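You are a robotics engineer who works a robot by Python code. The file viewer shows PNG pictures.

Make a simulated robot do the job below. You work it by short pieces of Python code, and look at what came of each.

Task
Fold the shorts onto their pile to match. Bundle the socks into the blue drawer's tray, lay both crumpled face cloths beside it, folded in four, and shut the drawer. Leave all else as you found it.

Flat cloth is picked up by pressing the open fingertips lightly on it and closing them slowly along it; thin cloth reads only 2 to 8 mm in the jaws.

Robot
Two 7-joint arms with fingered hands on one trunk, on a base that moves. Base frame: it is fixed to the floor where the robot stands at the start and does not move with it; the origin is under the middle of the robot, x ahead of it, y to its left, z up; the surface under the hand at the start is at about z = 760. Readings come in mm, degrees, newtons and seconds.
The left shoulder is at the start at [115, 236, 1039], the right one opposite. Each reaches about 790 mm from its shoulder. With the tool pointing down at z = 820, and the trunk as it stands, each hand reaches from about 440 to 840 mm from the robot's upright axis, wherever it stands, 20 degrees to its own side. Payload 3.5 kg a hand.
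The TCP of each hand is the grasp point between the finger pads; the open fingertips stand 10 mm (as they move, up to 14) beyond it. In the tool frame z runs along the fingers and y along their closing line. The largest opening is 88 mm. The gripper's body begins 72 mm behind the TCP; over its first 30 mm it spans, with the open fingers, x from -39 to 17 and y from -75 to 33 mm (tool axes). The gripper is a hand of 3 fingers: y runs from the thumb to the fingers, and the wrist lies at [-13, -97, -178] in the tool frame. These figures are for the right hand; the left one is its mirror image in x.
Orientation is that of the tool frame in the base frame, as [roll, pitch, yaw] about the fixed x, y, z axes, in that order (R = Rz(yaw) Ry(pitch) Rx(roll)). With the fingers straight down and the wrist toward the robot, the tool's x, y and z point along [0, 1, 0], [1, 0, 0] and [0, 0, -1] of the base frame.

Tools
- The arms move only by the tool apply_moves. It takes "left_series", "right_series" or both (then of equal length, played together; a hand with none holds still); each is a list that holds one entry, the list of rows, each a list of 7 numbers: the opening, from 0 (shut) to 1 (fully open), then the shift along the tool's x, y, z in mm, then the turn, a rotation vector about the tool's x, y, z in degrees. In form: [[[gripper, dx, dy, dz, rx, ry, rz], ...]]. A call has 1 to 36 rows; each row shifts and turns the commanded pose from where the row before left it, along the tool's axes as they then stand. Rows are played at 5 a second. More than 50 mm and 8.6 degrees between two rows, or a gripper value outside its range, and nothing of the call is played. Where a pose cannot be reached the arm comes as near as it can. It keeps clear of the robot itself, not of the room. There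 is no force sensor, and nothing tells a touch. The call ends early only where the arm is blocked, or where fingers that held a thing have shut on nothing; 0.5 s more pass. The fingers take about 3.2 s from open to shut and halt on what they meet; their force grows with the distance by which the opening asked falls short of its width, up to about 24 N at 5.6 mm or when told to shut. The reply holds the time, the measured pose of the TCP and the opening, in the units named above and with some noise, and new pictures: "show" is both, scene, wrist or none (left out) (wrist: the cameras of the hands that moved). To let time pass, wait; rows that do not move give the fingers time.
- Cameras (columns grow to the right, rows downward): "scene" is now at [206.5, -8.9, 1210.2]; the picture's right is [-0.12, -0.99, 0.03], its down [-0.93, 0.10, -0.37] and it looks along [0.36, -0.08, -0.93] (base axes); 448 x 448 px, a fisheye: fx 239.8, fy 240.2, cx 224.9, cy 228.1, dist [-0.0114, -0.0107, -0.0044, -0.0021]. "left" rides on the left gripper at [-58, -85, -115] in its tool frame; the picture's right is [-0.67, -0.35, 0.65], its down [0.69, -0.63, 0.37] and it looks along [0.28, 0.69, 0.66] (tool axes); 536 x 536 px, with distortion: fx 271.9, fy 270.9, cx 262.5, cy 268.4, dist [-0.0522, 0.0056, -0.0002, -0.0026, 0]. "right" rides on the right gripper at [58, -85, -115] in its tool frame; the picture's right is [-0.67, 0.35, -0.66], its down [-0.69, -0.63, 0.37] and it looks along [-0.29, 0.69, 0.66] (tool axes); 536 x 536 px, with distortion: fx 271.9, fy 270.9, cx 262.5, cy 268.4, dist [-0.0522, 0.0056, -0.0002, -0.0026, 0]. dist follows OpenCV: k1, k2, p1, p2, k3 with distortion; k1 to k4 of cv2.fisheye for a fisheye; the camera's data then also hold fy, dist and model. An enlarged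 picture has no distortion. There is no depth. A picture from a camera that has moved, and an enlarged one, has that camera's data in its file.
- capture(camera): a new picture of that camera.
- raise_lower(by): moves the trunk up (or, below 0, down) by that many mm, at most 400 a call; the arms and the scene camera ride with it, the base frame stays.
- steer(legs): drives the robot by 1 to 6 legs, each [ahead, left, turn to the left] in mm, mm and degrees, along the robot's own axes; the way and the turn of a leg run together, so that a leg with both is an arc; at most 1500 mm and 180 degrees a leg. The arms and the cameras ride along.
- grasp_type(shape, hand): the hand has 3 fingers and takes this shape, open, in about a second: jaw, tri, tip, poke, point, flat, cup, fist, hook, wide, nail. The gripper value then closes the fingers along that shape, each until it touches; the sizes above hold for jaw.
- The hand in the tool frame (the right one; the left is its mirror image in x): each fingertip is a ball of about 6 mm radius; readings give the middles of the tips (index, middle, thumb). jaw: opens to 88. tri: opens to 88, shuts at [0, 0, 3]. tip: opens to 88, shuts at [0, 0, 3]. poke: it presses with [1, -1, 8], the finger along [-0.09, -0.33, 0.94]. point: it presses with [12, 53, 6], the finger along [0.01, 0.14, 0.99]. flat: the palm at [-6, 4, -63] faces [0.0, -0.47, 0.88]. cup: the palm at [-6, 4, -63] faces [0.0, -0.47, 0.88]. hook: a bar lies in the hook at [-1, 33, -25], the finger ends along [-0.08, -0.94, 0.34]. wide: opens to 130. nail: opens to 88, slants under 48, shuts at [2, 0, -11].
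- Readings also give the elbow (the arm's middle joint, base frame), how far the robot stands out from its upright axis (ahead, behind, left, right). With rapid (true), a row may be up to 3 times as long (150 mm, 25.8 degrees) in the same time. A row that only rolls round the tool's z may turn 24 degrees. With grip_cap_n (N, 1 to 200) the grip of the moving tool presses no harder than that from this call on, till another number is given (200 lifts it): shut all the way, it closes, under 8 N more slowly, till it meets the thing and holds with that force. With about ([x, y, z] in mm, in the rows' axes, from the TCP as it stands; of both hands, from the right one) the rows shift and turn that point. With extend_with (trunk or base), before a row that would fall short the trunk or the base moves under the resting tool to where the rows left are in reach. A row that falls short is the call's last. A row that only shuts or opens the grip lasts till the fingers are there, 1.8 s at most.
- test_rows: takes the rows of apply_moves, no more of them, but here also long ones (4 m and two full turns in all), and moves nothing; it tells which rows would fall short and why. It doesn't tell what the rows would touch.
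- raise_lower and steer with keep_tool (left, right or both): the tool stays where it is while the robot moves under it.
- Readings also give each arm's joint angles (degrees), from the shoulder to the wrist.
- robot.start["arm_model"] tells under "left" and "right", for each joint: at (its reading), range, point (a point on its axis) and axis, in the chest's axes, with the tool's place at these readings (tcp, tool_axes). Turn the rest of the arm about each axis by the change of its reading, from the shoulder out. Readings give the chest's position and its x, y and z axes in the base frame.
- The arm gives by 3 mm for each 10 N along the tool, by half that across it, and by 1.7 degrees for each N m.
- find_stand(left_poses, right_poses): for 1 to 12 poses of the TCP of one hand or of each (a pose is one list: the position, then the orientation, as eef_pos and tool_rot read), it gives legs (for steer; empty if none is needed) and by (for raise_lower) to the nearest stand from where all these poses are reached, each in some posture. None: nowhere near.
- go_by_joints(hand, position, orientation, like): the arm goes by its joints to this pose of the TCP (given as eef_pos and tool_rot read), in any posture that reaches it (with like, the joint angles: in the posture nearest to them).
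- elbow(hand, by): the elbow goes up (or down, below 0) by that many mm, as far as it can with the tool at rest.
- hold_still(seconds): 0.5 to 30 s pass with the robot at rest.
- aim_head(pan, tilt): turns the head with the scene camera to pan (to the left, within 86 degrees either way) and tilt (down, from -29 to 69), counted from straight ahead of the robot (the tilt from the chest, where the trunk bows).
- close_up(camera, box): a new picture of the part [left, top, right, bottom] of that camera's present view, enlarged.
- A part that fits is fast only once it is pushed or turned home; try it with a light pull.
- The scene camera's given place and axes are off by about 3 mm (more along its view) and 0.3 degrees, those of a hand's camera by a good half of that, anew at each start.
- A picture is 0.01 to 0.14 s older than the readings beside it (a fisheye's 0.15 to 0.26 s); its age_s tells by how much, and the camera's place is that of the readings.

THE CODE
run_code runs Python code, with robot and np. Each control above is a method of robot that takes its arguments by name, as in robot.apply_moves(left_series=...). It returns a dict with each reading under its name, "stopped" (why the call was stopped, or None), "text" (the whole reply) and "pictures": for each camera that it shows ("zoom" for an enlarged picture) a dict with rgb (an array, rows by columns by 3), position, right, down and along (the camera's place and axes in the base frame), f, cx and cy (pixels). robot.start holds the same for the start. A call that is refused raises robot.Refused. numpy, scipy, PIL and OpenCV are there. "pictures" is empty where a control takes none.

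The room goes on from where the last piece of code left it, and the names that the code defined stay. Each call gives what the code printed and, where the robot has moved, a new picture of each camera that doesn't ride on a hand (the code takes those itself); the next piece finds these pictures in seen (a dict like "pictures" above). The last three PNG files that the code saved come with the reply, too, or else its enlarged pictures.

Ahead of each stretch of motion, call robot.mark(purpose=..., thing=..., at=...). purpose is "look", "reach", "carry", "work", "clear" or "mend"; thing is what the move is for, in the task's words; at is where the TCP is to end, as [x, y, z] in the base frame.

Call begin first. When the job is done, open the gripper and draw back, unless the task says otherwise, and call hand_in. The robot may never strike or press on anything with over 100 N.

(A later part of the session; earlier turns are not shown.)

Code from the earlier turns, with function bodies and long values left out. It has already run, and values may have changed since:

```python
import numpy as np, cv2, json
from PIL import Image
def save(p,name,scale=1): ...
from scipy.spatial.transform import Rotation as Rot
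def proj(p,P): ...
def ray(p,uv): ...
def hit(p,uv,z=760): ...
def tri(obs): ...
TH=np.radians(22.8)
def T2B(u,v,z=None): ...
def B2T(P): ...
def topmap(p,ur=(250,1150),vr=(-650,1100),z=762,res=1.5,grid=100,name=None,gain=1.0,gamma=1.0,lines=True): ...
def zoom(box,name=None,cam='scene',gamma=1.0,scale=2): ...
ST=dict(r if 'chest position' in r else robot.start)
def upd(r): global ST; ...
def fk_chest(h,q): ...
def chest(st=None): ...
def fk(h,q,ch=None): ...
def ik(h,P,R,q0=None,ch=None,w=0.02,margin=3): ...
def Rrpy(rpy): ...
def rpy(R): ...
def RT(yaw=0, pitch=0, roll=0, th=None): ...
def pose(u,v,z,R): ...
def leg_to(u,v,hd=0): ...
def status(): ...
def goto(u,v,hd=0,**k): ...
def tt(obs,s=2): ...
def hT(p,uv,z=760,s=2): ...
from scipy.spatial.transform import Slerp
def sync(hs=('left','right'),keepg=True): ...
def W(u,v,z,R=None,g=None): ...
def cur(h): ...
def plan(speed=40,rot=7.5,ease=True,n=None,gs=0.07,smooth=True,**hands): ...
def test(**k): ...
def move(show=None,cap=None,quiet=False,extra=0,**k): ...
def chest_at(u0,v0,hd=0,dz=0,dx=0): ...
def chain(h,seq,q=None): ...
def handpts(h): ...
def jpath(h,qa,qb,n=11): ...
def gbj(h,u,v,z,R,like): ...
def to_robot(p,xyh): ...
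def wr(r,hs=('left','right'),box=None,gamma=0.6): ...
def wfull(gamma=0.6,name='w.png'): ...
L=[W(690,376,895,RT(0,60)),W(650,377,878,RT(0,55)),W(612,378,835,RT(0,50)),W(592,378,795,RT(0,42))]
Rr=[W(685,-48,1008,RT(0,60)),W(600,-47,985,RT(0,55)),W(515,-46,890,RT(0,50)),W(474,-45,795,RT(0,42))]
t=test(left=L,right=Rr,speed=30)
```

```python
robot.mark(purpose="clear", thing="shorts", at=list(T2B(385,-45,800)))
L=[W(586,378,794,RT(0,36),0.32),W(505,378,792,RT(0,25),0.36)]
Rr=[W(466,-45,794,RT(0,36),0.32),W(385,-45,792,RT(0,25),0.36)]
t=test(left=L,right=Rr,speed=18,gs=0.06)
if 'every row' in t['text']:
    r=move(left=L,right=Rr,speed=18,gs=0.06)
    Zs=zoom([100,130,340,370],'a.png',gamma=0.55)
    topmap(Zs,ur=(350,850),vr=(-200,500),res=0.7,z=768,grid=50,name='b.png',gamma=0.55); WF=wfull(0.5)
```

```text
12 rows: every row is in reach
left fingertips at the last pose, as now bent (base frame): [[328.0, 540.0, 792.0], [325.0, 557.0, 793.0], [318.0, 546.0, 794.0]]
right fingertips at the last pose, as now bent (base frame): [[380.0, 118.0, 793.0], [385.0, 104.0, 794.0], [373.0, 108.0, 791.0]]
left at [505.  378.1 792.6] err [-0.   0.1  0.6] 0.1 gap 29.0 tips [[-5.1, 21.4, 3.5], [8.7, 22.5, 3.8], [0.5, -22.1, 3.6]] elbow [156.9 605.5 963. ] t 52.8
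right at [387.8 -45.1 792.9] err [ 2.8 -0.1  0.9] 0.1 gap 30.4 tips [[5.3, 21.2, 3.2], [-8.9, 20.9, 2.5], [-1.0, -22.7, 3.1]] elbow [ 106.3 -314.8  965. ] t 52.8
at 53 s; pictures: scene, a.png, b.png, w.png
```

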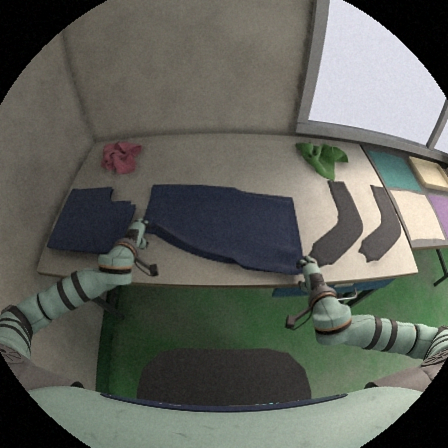

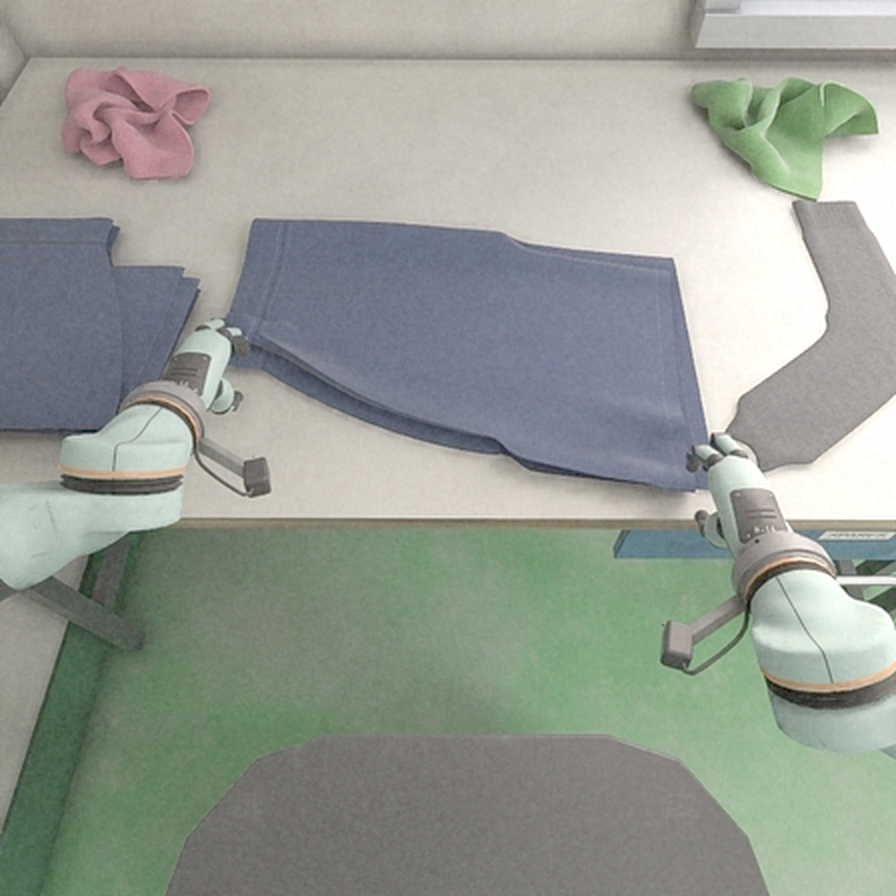

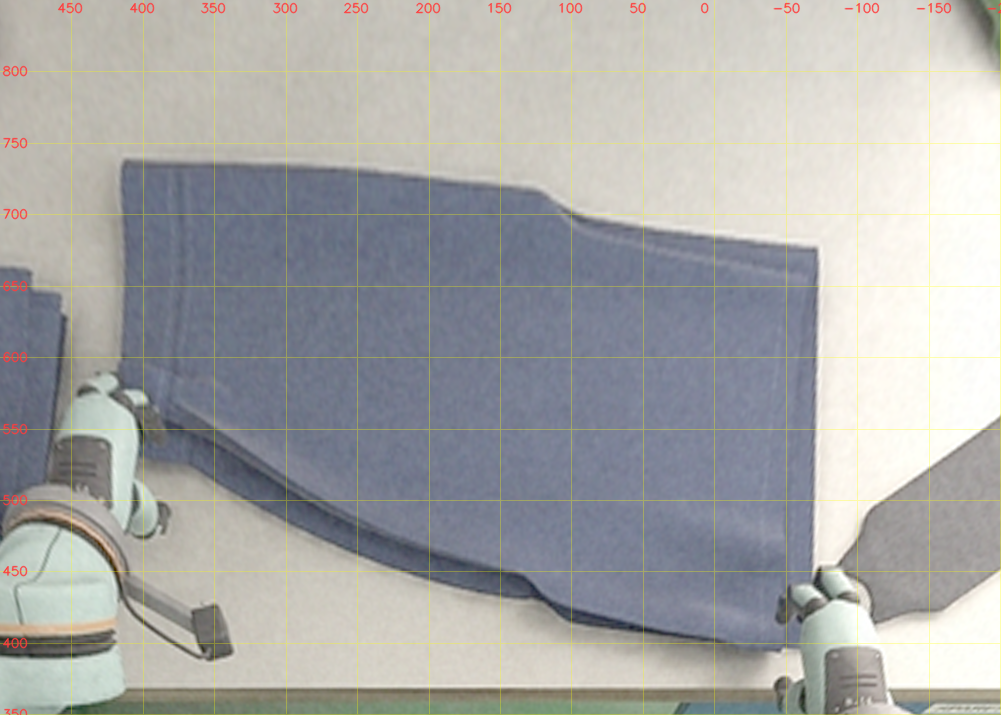

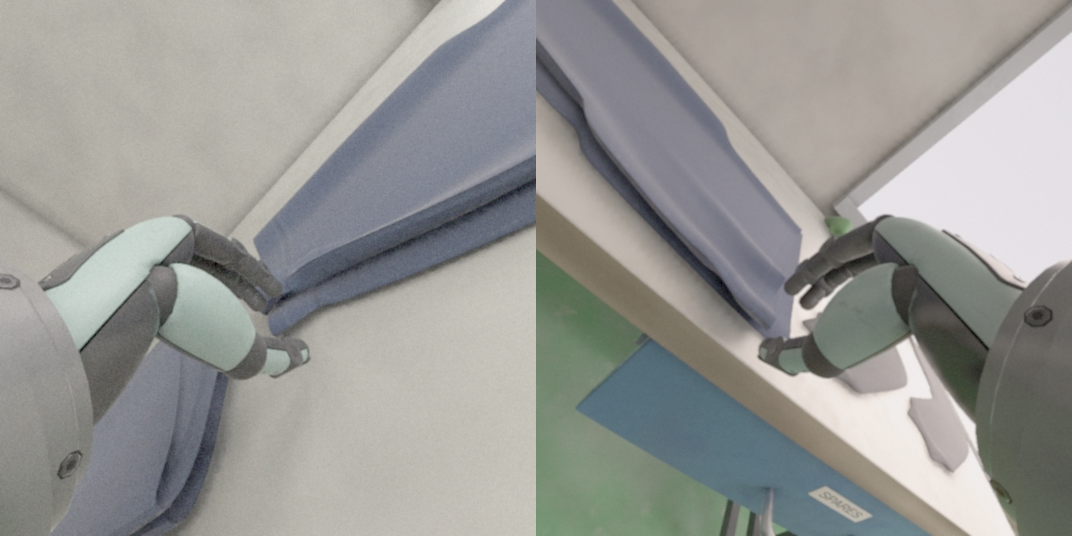

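```python
def chest_at(u0,v0,hd=0,tz=110):
    x=np.interp(tz,[-110,0,110,205,330],[100,57,12.5,-25,-25]); z=np.interp(tz,[-110,0,110,205,330],[920,1041,1159,1258,1383]); b=np.interp(tz,[-110,0,110,205,330],[25.3,16.4,7.5,0,0])
    Rz=Rot.from_euler('z',np.degrees(TH)+hd,degrees=True).as_matrix()
    return Rz@np.array([x,0,z])+T2B(u0,v0,0),Rz@Rot.from_euler('y',b,degrees=True).as_matrix()
def chain(h,seq,q=None,steps=4,pr=True):
    q=np.array(ST[h+'_joint angles']) if q is None else np.array(q,float); prev=None; out=[]
    for (u,v,z,R,st) in seq:
        st=tuple(st)+(0,110)[len(st)-2:]; P=T2B(u,v,z); emax=0
        for t in (np.linspace(0,1,steps+1)[1:] if prev else [1]):
            if prev: Pi=prev[0]*(1-t)+P*t; Ri=Slerp([0,1],Rot.from_matrix([prev[1],R]))(t).as_matrix(); si=np.array(prev[2])*(1-t)+np.array(st)*t
            else: Pi,Ri,si=P,R,st
            ch=chest_at(*si); q,e=ik(h,Pi,Ri,q,ch); q,e=ik(h,Pi,Ri,q,ch,w=0.005); emax=max(e,emax)
        prev=(P,R,st); pts=B2T(fk(h,q,ch)[2]); out.append(emax)
        if pr: print(h[0],(u,v,z),st,'e %.0f'%emax,q.round(0),'elb',pts[3].round(0),'wr',pts[5].round(0))
    return q if pr else out
for A,B in [((130,200,0,110),(130,-160,0,110)),((130,170,0,0),(130,-100,0,0))]:
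    chain('left',[(600,400,860,RT(-30),A),(712,392,775,RT(-90),A),(712,290,930,RT(-90,-20),A),(712,-10,930,RT(-90,-30),B),(712,-95,800,RT(-90,-42),B),(712,-185,800,RT(-90,-25),B)])
    chain('right',[(520,200,860,RT(30),A),(572,392,775,RT(90),A),(572,290,930,RT(90,20),A),(572,-10,930,RT(90,30),B),(572,-95,800,RT(90,42),B),(572,-185,800,RT(90,25),B)])
    print()
```

```text
l (600, 400, 860) (130, 200, 0, 110) e 0 [ 44.  66. -50. 118.  67. -63.  51.] elb [ 344.  683. 1067.] wr [ 522.  460. 1038.]
l (712, 392, 775) (130, 200, 0, 110) e 0 [ 60.  31. -42.  40. 121. -87. -61.] elb [ 449.  528. 1023.] wr [725. 489. 953.]
l (712, 290, 930) (130, 200, 0, 110) e 0 [  81.   31.  -57.   59.  117. -100.  -18.] elb [ 492.  488. 1115.] wr [ 725.  320. 1130.]
l (712, -10, 930) (130, -160, 0, 110) e 0 [  82.   35.  -60.   61.  117. -107.  -15.] elb [ 489.  150. 1125.] wr [ 725.  -15. 1132.]
l (712, -95, 800) (130, -160, 0, 110) e 3 [ 85.  -1. -76.  11. 108. -90. -34.] elb [ 467.  -36. 1081.] wr [ 721. -140.  998.]
l (712, -185, 800) (130, -160, 0, 110) e 10 [ 87.  -3. -86.  11. 128. -77. -41.] elb [ 462.  -49. 1085.] wr [ 712. -166. 1004.]
r (520, 200, 860) (130, 200, 0, 110) e 0 [  49.   30.  -59.  123.   56. -104.   86.] elb [ 407. -136.  968.] wr [ 442.  141. 1038.]
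r (572, 392, 775) (130, 200, 0, 110) e 0 [ 65.  -4. -58.  52.  85. -63. -19.] elb [431.  56. 996.] wr [585. 295. 953.]
r (572, 290, 930) (130, 200, 0, 110) e 0 [ 57.  24. -44.  95.  99. -67. -12.] elb [439. -98. 992.] wr [ 585.  138. 1064.]
r (572, -10, 930) (130, -160, 0, 110) e 0 [ 54.  15. -43.  88.  97. -59. -23.] elb [ 427. -413.  968.] wr [ 585. -183. 1036.]
r (572, -95, 800) (130, -160, 0, 110) e 0 [ 33.  13. -30.  74. 119. -67. -65.] elb [ 341. -435.  897.] wr [ 585. -286.  867.]
r (572, -185, 800) (130, -160, 0, 110) e 0 [ 34.  29. -34.  88. 112. -69. -47.] elb [ 348. -511.  925.] wr [ 585. -348.  920.]

l (600, 400, 860) (130, 170, 0, 0) e 0 [ 48.  85. -27. 132.  91. -73.  53.] elb [ 350.  688. 1018.] wr [ 522.  459. 1038.]
l (712, 392, 775) (130, 170, 0, 0) e 0 [ 62.  52. -32.  76. 127. -99. -34.] elb [456. 587. 924.] wr [725. 489. 953.]
l (712, 290, 930) (130, 170, 0, 0) e 0 [  95.   46.  -51.   78.  133. -116.    1.] elb [ 528.  512. 1045.] wr [ 725.  320. 1130.]
l (712, -10, 930) (130, -100, 0, 0) e 0 [ 102.   39.  -59.   72.  133. -122.    8.] elb [ 542.  196. 1064.] wr [ 725.  -15. 1132.]
l (712, -95, 800) (130, -100, 0, 0) e 0 [  99.   15.  -67.   51.  115. -115.    4.] elb [ 541.   79. 1005.] wr [ 725. -142.  997.]
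l (712, -185, 800) (130, -100, 0, 0) e 0 [ 99.   7. -60.  41. 110. -99.  -7.] elb [ 530.   39. 1002.] wr [ 725. -172. 1002.]
r (520, 200, 860) (130, 170, 0, 0) e 0 [  89.   35.  -64.  134.   87. -118.  119.] elb [ 536. -126.  985.] wr [ 442.  141. 1038.]
r (572, 392, 775) (130, 170, 0, 0) e 0 [ 83.   3. -58.  74.  87. -75.   9.] elb [506.  21. 917.] wr [585. 295. 953.]
r (572, 290, 930) (130, 170, 0, 0) e 0 [ 78.  27. -41. 106. 100. -75.  13.] elb [ 522. -107.  928.] wr [ 585.  138. 1064.]
r (572, -10, 930) (130, -100, 0, 0) e 0 [ 67.  29. -34. 112. 101. -69.   4.] elb [ 493. -411.  886.] wr [ 585. -183. 1036.]
r (572, -95, 800) (130, -100, 0, 0) e 0 [ 36.  29. -23. 108. 116. -67. -38.] elb [ 367. -455.  786.] wr [ 585. -286.  867.]
r (572, -185, 800) (130, -100, 0, 0) e 0 [ 39.  46. -22. 114. 119. -75. -26.] elb [ 375. -528.  842.] wr [ 585. -348.  920.]
at 53 s; pictures: none, as the robot has not moved
```

```python
robot.mark(purpose="reach", thing="shorts", at=list(T2B(705,392,775)))
L=[W(520,372,835,RT(-20,15),0.45),W(580,348,845,RT(-90),0.55)]
Rr=[W(410,20,850,RT(20,15),0.45),W(452,348,845,RT(90),0.55)]
t=test(left=L,right=Rr)
if 'every row' in t['text']:
    r=move(left=L,right=Rr)
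    r=goto(132,200); sync()
    Zs=zoom([60,130,340,410],'a.png',gamma=0.55)
    WF=wfull(0.5)
    a_=topmap(WF['left'],ur=(500,780),vr=(290,510),res=0.45,z=770,grid=20,gamma=0.5); b_=topmap(WF['right'],ur=(500,780),vr=(290,510),res=0.45,z=770,grid=20,gamma=0.5)
    Image.fromarray(np.hstack([a_,b_])).save('b.png')
```

```text
15 rows: every row is in reach
left fingertips at the last pose, as now bent (base frame): [[403.0, 524.0, 841.0], [416.0, 529.0, 841.0], [391.0, 566.0, 842.0]]
right fingertips at the last pose, as now bent (base frame): [[272.0, 515.0, 842.0], [285.0, 521.0, 842.0], [294.0, 478.0, 842.0]]
left at [579.3 347.8 844.6] err [-0.7 -0.2 -0.4] 0.2 gap 46.9 tips [[-4.7, 30.3, 4.1], [9.1, 30.3, 3.5], [0.1, -30.5, 3.1]] elbow [ 330.5  541.2 1108. ] t 57.1
right at [456.  348.1 845.9] err [4.  0.1 0.9] 0.3 gap 46.9 tips [[5.2, 28.9, 2.4], [-8.9, 30.1, 2.9], [0.0, -30.0, 3.1]] elbow [ 356.2  -12.  1074.9] t 57.1
t 59.0 stop None base uv [126.1 199.6] hd 0.4 chest z 1160.0 [-237.0, 218.0]
  left [701.8 395.2 845.2] [179.9, 0.1, 23.1] gap 46.9 q [73.7, 49.2, -75.8, 61.2, 145.2, -71.6, -58.6]
  right [577.9 394.2 845.4] [-179.9, 0.0, -157.3] gap 46.9 q [81.5, 6.8, -75.7, 64.1, 101.3, -54.4, -8.1]
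at 59 s; pictures: scene, a.png, w.png, b.png
```

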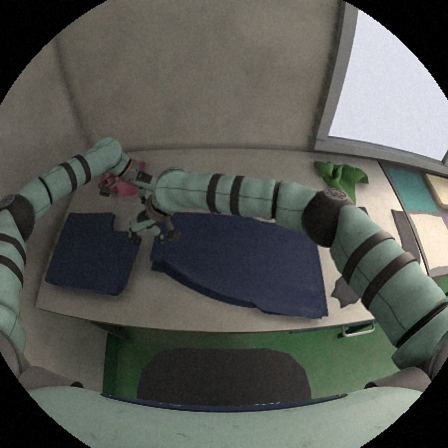

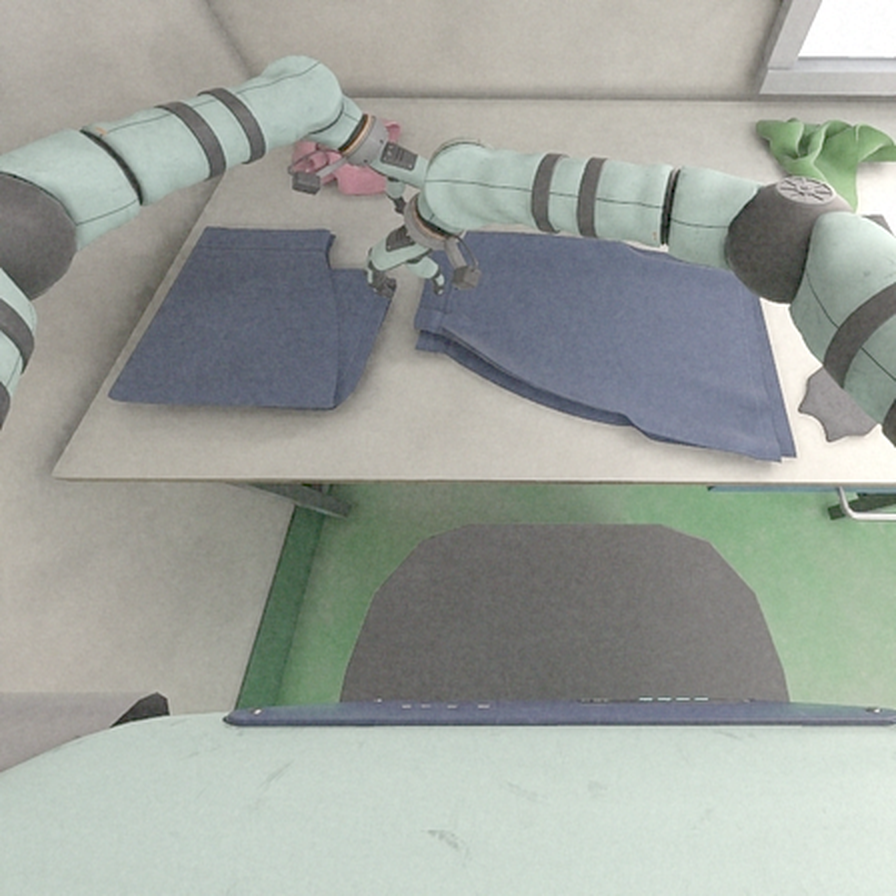

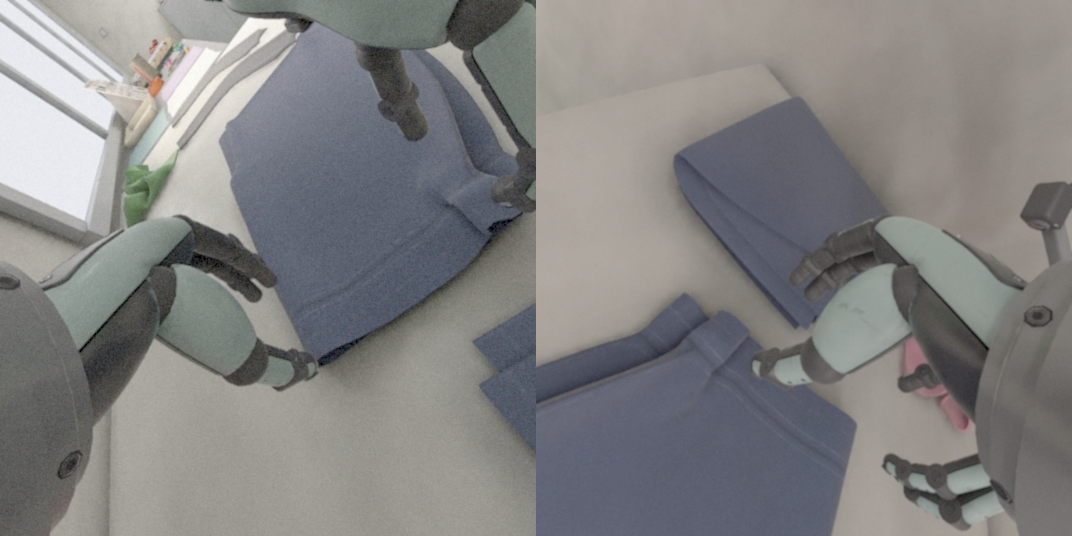

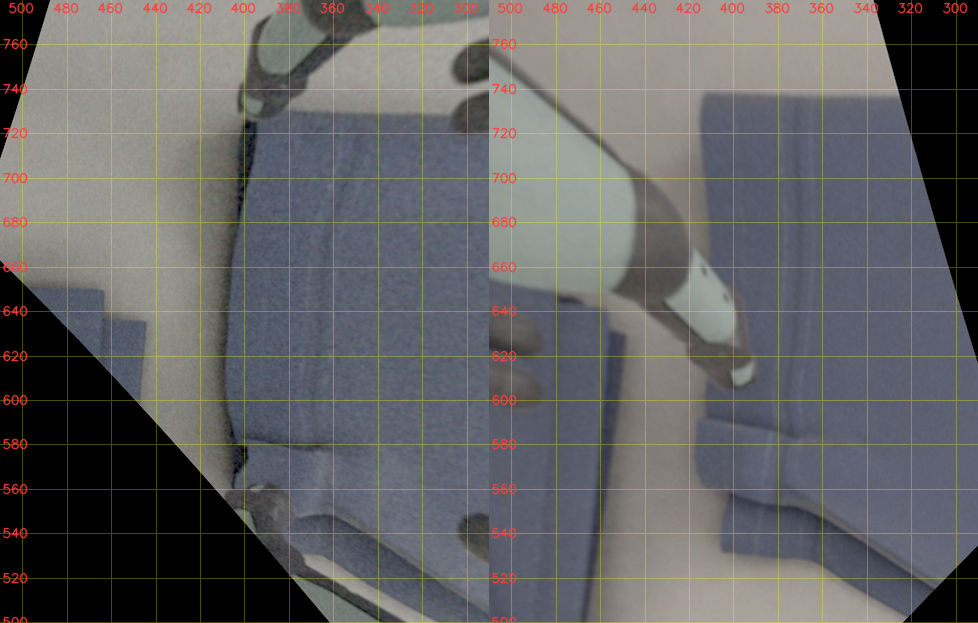

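```python
status()
Za=zoom([90,270,250,430],'a.png',cam='right',gamma=0.5)
Zb_=zoom([400,130,536,266],'b.png',cam='left',gamma=0.5)
Zc=zoom([135,225,195,285],'c.png',gamma=0.5)
```

```text
t 59.0 stop None base uv [126.1 199.6] hd 0.4 chest z 1160.0 [-237.0, 218.0]
  left [701.8 395.2 845.2] [179.9, 0.1, 23.1] gap 46.9 q [73.7, 49.2, -75.8, 61.2, 145.2, -71.6, -58.6]
  right [577.9 394.2 845.4] [-179.9, 0.0, -157.3] gap 46.9 q [81.5, 6.8, -75.7, 64.1, 101.3, -54.4, -8.1]
at 59 s; pictures: a.png, b.png, c.png
```

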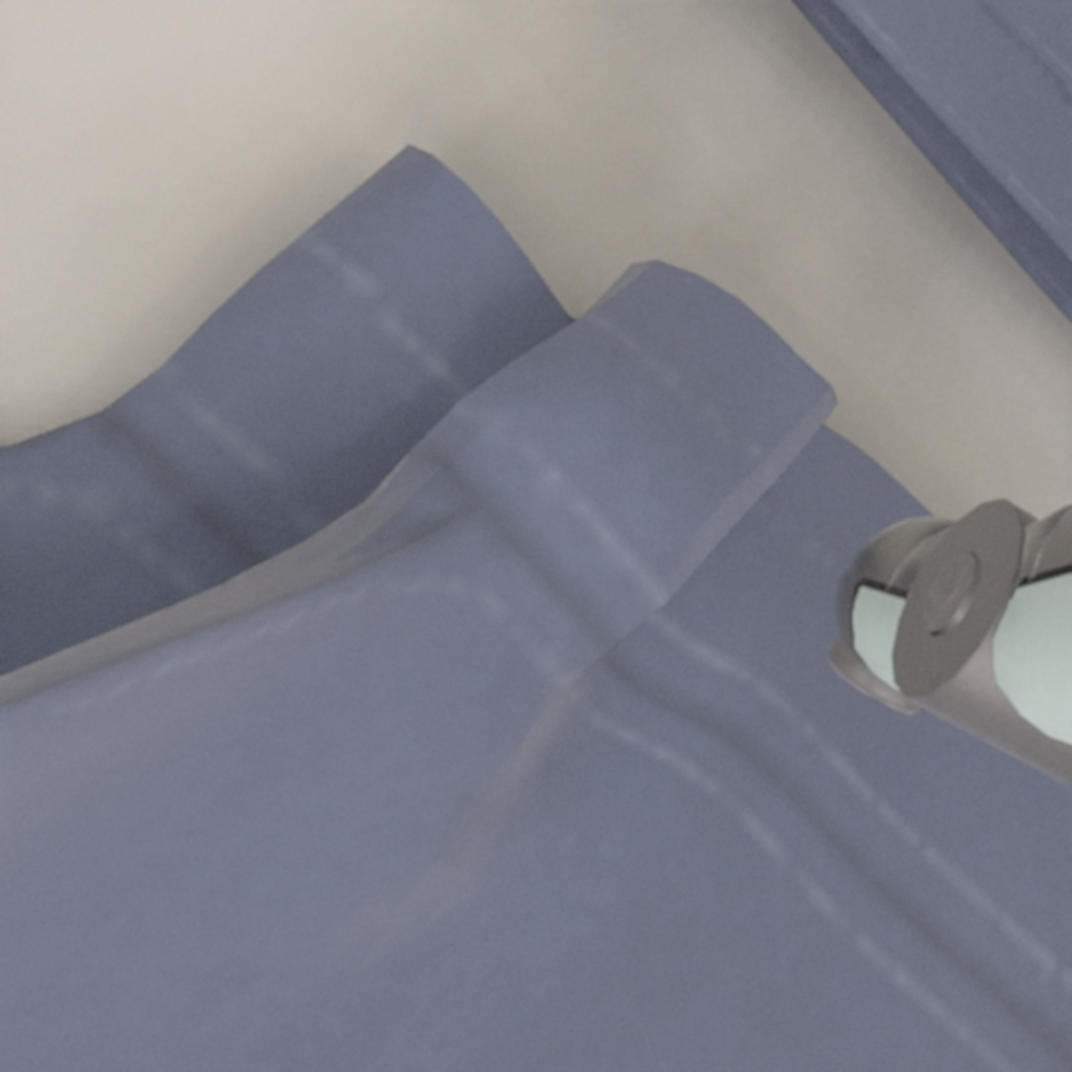

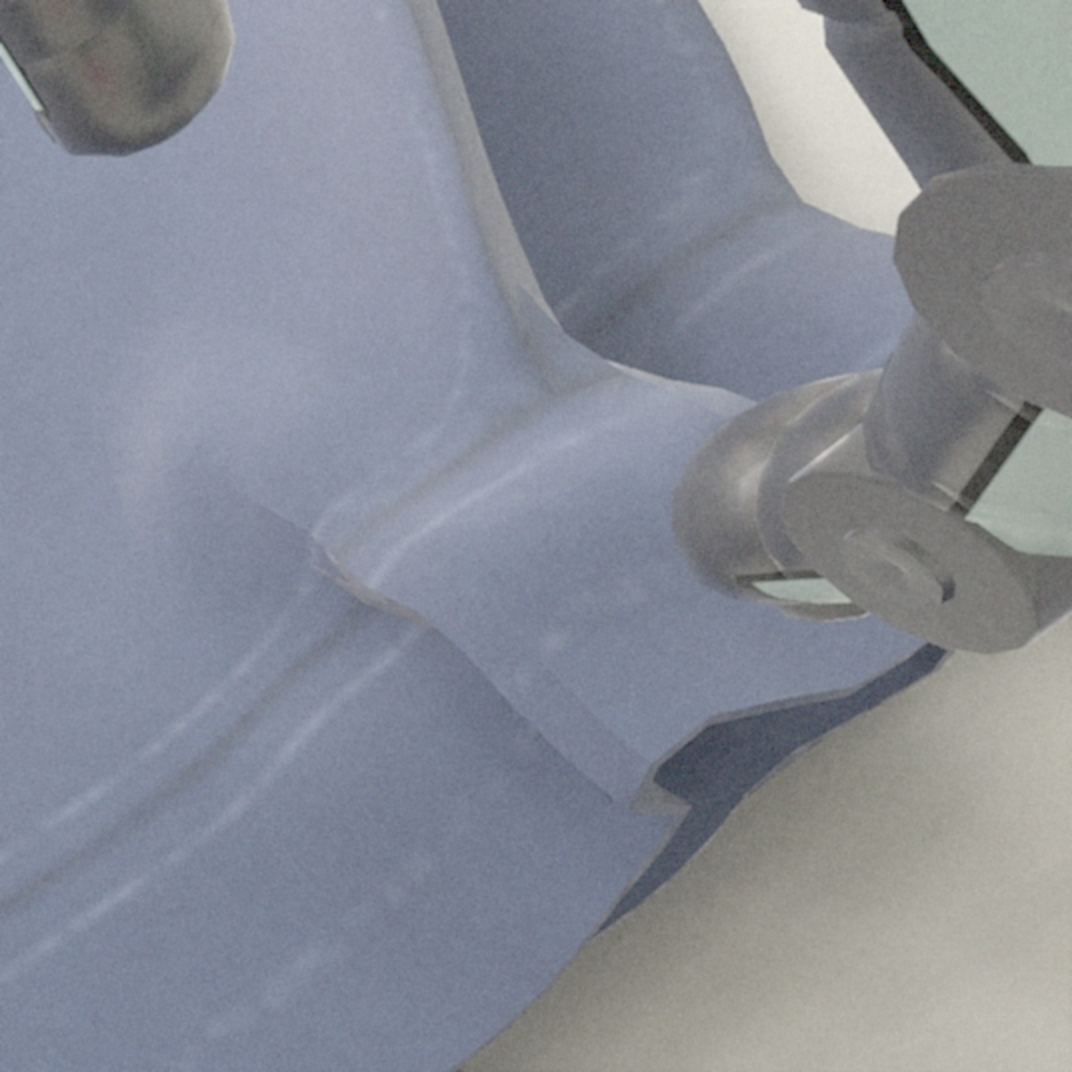

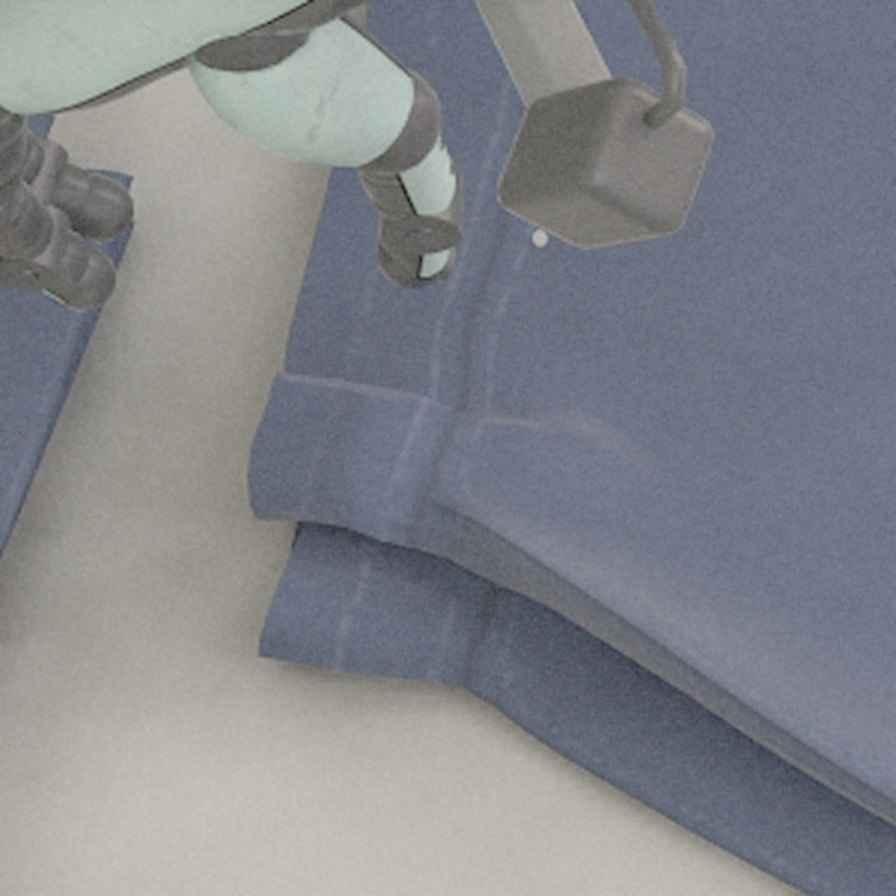

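```python
r=move(left=[W(703,384,790,RT(-90,3)),W(703,384,774,RT(-90,3))],right=[W(571,387,790,RT(90,-3)),W(571,387,774,RT(90,-3))],speed=18)
r=move(left=[W(703,384,771)],right=[W(571,387,771)],n=1)
wr(r)
```

```text
left at [703.1 383.7 774.7] err [ 0.1 -0.3  0.7] 0.2 gap 46.9 tips [[-4.7, 30.3, 4.1], [9.1, 30.3, 3.5], [0.1, -30.5, 3.1]] elbow [ 449.6  550.8 1049. ] t 60.9
right at [571.  386.8 773.8] err [-0.  -0.2 -0.2] 0.2 gap 46.9 tips [[5.2, 28.9, 2.4], [-8.9, 30.1, 2.9], [0.0, -30.0, 3.1]] elbow [ 459.2   49.9 1039. ] t 60.9
left at [702.8 383.7 772.9] err [-0.2 -0.3  1.9] 0.3 gap 48.2 tips [[-5.0, 29.8, 4.0], [9.6, 30.5, 2.3], [0.1, -30.5, 3.1]] elbow [ 450.1  549.5 1048. ] t 61.5
right at [570.7 387.  771.9] err [-0.3  0.   0.9] 0.1 gap 47.5 tips [[5.2, 28.9, 2.4], [-8.9, 30.1, 2.9], [-0.4, -30.7, 2.6]] elbow [ 457.8   51.6 1038. ] t 61.5
at 61 s; pictures: scene, w.png
```

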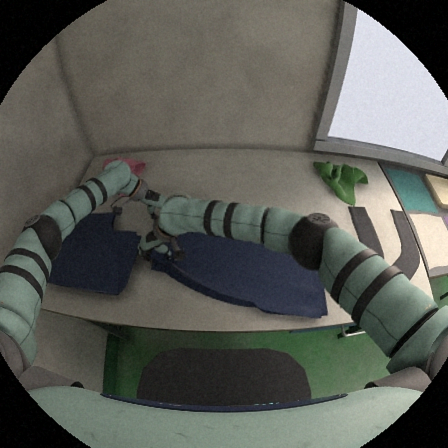

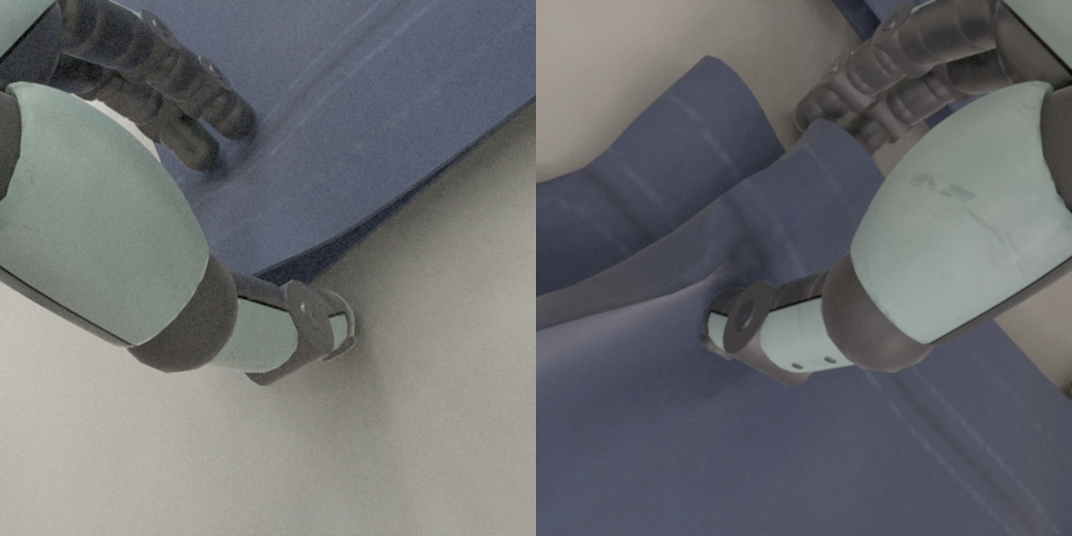

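```python
r=move(left=[W(703,361,769.5,None,0.0)],right=[W(571,364,769.5,None,0.0)],gs=0.045,ease=False,extra=2)
wr(r); Image.open('w.png').save('w0.png')
robot.mark(purpose="work", thing="shorts", at=list(T2B(703,-90,800)))
r=move(left=[W(703,350,825,RT(-90,-5))],right=[W(571,353,825,RT(90,5))],speed=15)
WF=wfull(0.5); Zc=zoom([110,190,230,310],'c.png',gamma=0.5)
```

```text
left at [703.1 360.1 773.2] err [ 0.1 -0.9  3.7] 0.2 gap 5.3 tips [[-6.2, 7.3, 2.2], [9.7, 6.0, 1.2], [-1.1, -3.6, 0.5]] elbow [ 453.5  539.4 1046. ] t 65.1
right at [570.4 364.3 771.7] err [-0.6  0.3  2.2] 0.2 gap 5.9 tips [[6.4, 7.7, 3.3], [-10.5, 8.2, 2.4], [-1.0, -3.2, 0.4]] elbow [ 464.9   24.8 1036. ] t 65.1
left at [703.  349.1 825.4] err [ 0.  -0.9  0.4] 0.3 gap 4.6 tips [[-7.0, 7.1, 3.1], [9.7, 6.0, 1.2], [0.3, -2.5, 0.0]] elbow [ 463.7  553.5 1088. ] t 66.7
right at [571.2 351.4 825.1] err [ 0.2 -1.6  0.1] 0.2 gap 5.0 tips [[7.1, 8.2, 2.8], [-10.5, 8.2, 2.4], [0.3, -2.5, -0.4]] elbow [ 478.9  -24.5 1052. ] t 66.7
at 67 s; pictures: scene, w0.png, w.png, c.png
```

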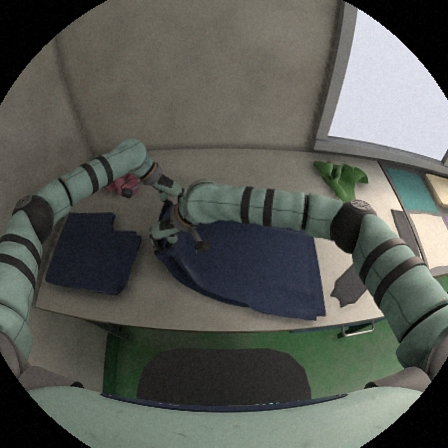

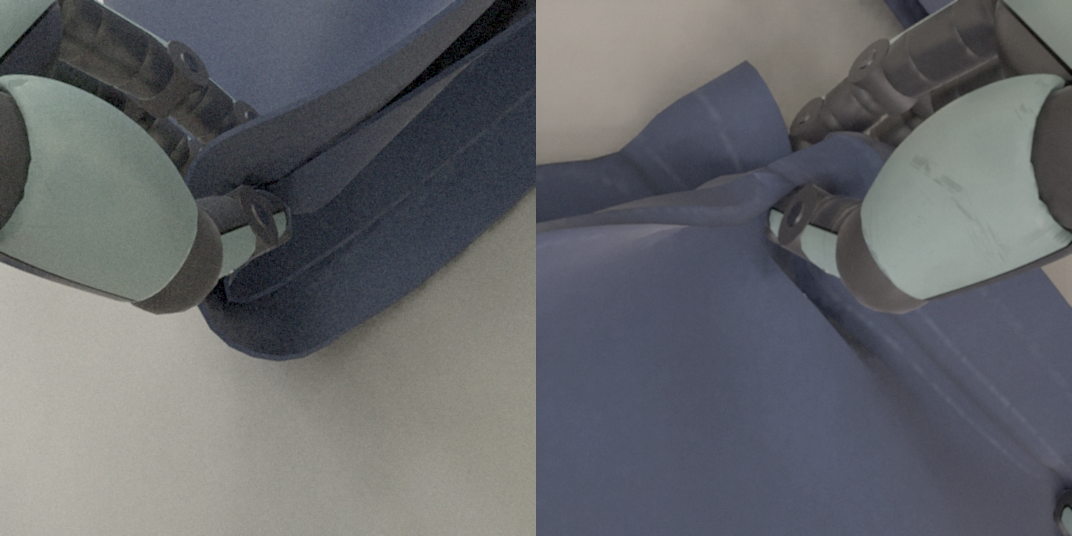

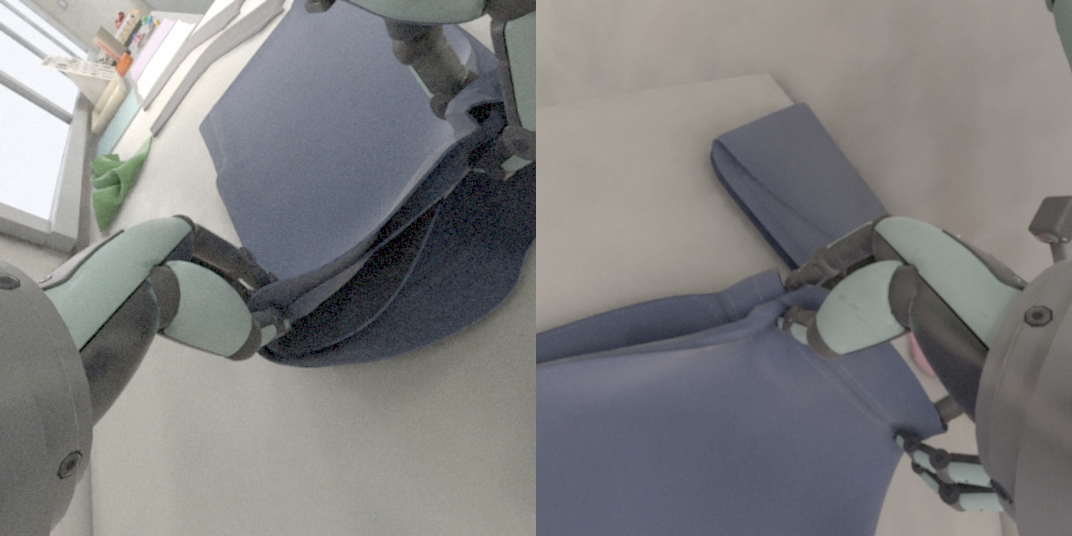

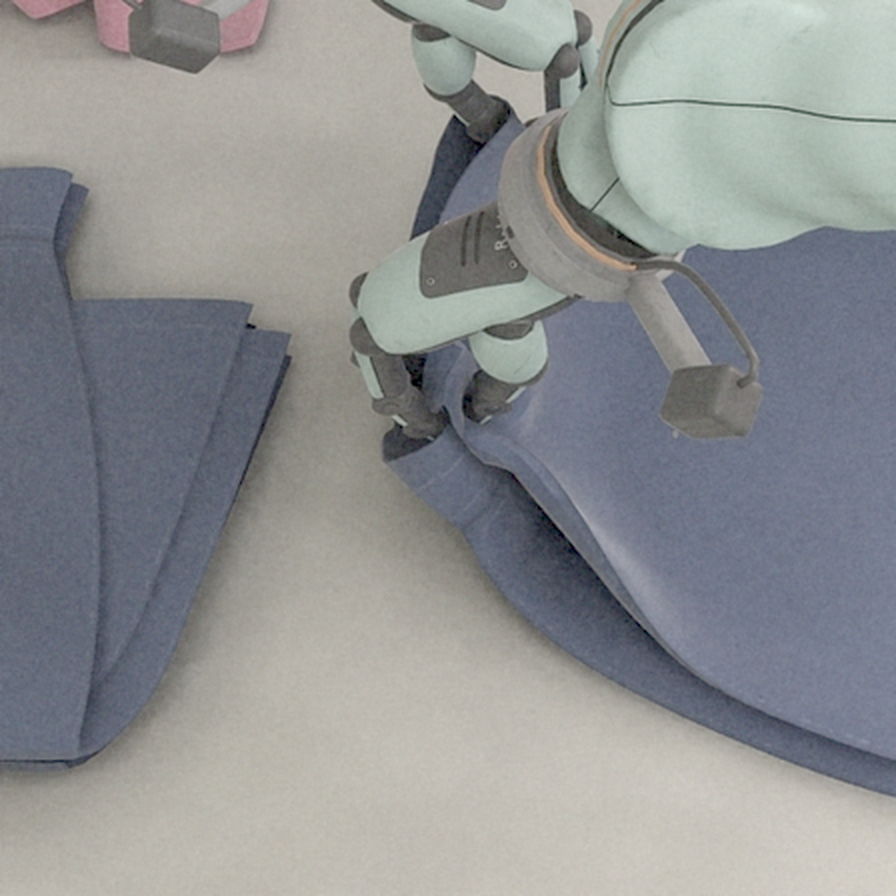

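```python
L=[W(703,305,905,RT(-90,-22))]; Rr=[W(571,308,905,RT(90,22))]
t=test(left=L,right=Rr)
if 'every row' in t['text']:
    r=move(left=L,right=Rr,speed=25)
    r=goto(130,-150); sync()
    Zs=zoom([60,110,340,390],'a.png',gamma=0.55)
    topmap(Zs,ur=(350,850),vr=(-250,450),res=0.7,z=768,grid=50,name='b.png',gamma=0.55); WF=wfull(0.5)
```

```text
5 rows: every row is in reach
left fingertips at the last pose, as now bent (base frame): [[526.0, 545.0, 900.0], [540.0, 551.0, 902.0], [529.0, 554.0, 906.0]]
right fingertips at the last pose, as now bent (base frame): [[397.0, 509.0, 905.0], [413.0, 516.0, 906.0], [408.0, 503.0, 904.0]]
left at [702.6 303.8 905. ] err [-0.4 -1.2  0. ] 0.1 gap 4.6 tips [[-7.0, 7.1, 3.1], [9.7, 6.0, 1.2], [0.3, -2.5, 0.0]] elbow [ 491.5  506.1 1160. ] t 69.0
right at [570.4 307.2 904.7] err [-0.6 -0.8 -0.3] 0.3 gap 4.6 tips [[7.1, 8.2, 2.8], [-10.2, 8.1, 2.9], [0.3, -2.5, -0.4]] elbow [ 464.6 -112.8 1043. ] t 69.0
t 71.4 stop None base uv [ 133.9 -155.9] hd -0.1 chest z 1159.5 [-236.0, 218.0]
  left [707.  -51.7 905.3] [-158.2, 0.0, 22.4] gap 4.6 q [90.1, 36.9, -82.7, 64.6, 128.4, -81.5, -24.5]
  right [574.9 -46.6 904.5] [158.1, 0.2, -157.5] gap 4.6 q [66.9, 31.3, -64.5, 93.7, 104.1, -42.1, -21.4]
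at 73 s; pictures: scene, a.png, b.png, w.png
```

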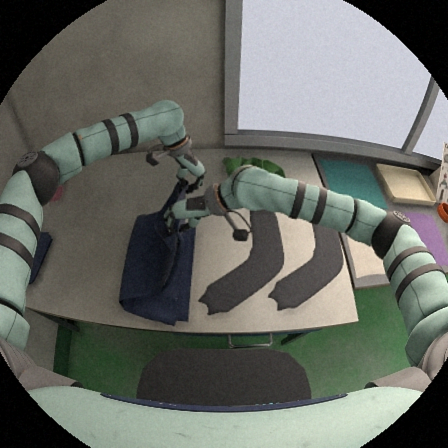

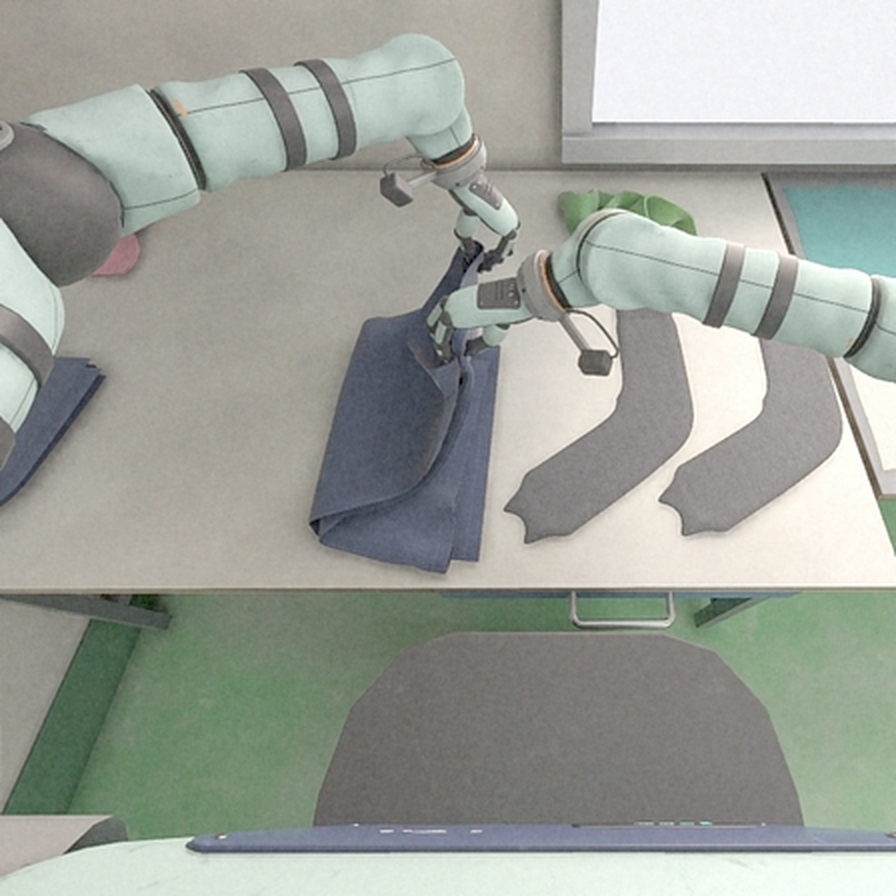

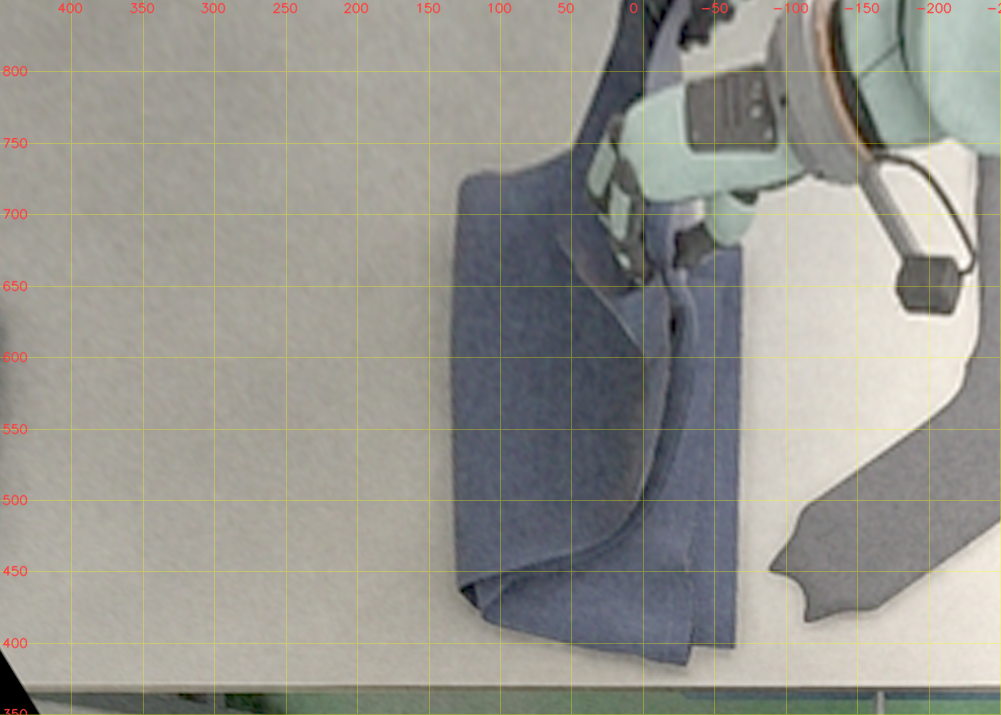

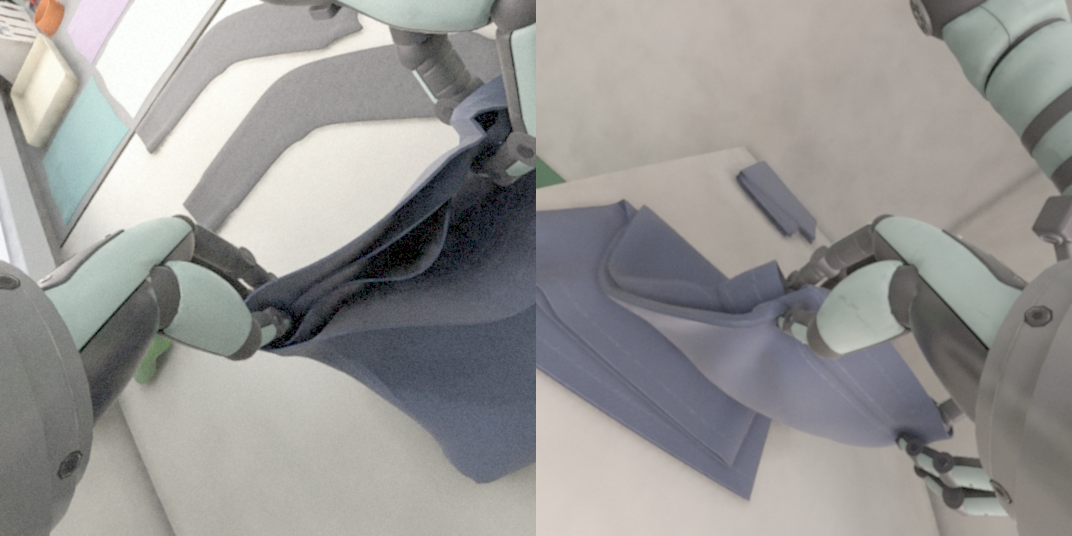

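```python
L=[W(706,-72,850,RT(-90,-38)),W(706,-88,798,RT(-90,-45))]; Rr=[W(574,-68,850,RT(90,38)),W(574,-84,798,RT(90,45))]
t=test(left=L,right=Rr,speed=20)
test(left=L+[W(706,-175,798,RT(-90,-30))],right=Rr+[W(574,-171,798,RT(90,30))],speed=20)
if 'every row' in t['text']:
    r=move(left=L,right=Rr,speed=20)
    Zs=zoom([100,170,270,340],'a.png',gamma=0.55)
    topmap(Zs,ur=(350,850),vr=(-250,450),res=0.7,z=772,grid=50,name='b.png',gamma=0.55); WF=wfull(0.5)
```

```text
8 rows: every row is in reach
left fingertips at the last pose, as now bent (base frame): [[680.0, 186.0, 791.0], [695.0, 192.0, 793.0], [685.0, 193.0, 800.0]]
right fingertips at the last pose, as now bent (base frame): [[553.0, 148.0, 802.0], [568.0, 155.0, 802.0], [564.0, 143.0, 797.0]]
13 rows: left hand would fall short: row 11, 12 (row 11: the arm is stretched; short by 22.0 mm and 3.0 degrees; the last pose is in reach with the trunk moved by -100.0 mm; with extend_with the robot looks for a place from which the rows are in reach)
left fingertips at the last pose, as now bent (base frame): [[714.0, 105.0, 792.0], [729.0, 111.0, 794.0], [718.0, 113.0, 799.0]]
right fingertips at the last pose, as now bent (base frame): [[586.0, 68.0, 799.0], [602.0, 75.0, 799.0], [598.0, 62.0, 797.0]]
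left at [707.2 -91.1 797.5] err [ 1.2 -3.1 -0.5] 0.5 gap 2.3 tips [[-5.0, 6.2, 3.3], [9.0, 6.3, 2.1], [1.2, -1.9, 0.8]] elbow [ 473.9  -23.5 1084. ] t 76.9
right at [574.5 -85.4 797.8] err [ 0.5 -1.4 -0.2] 0.1 gap 4.6 tips [[7.1, 8.2, 2.8], [-10.2, 8.1, 2.9], [-0.9, -0.7, 0.0]] elbow [ 361.4 -451.3  914. ] t 76.9
at 77 s; pictures: scene, a.png, b.png, w.png
```

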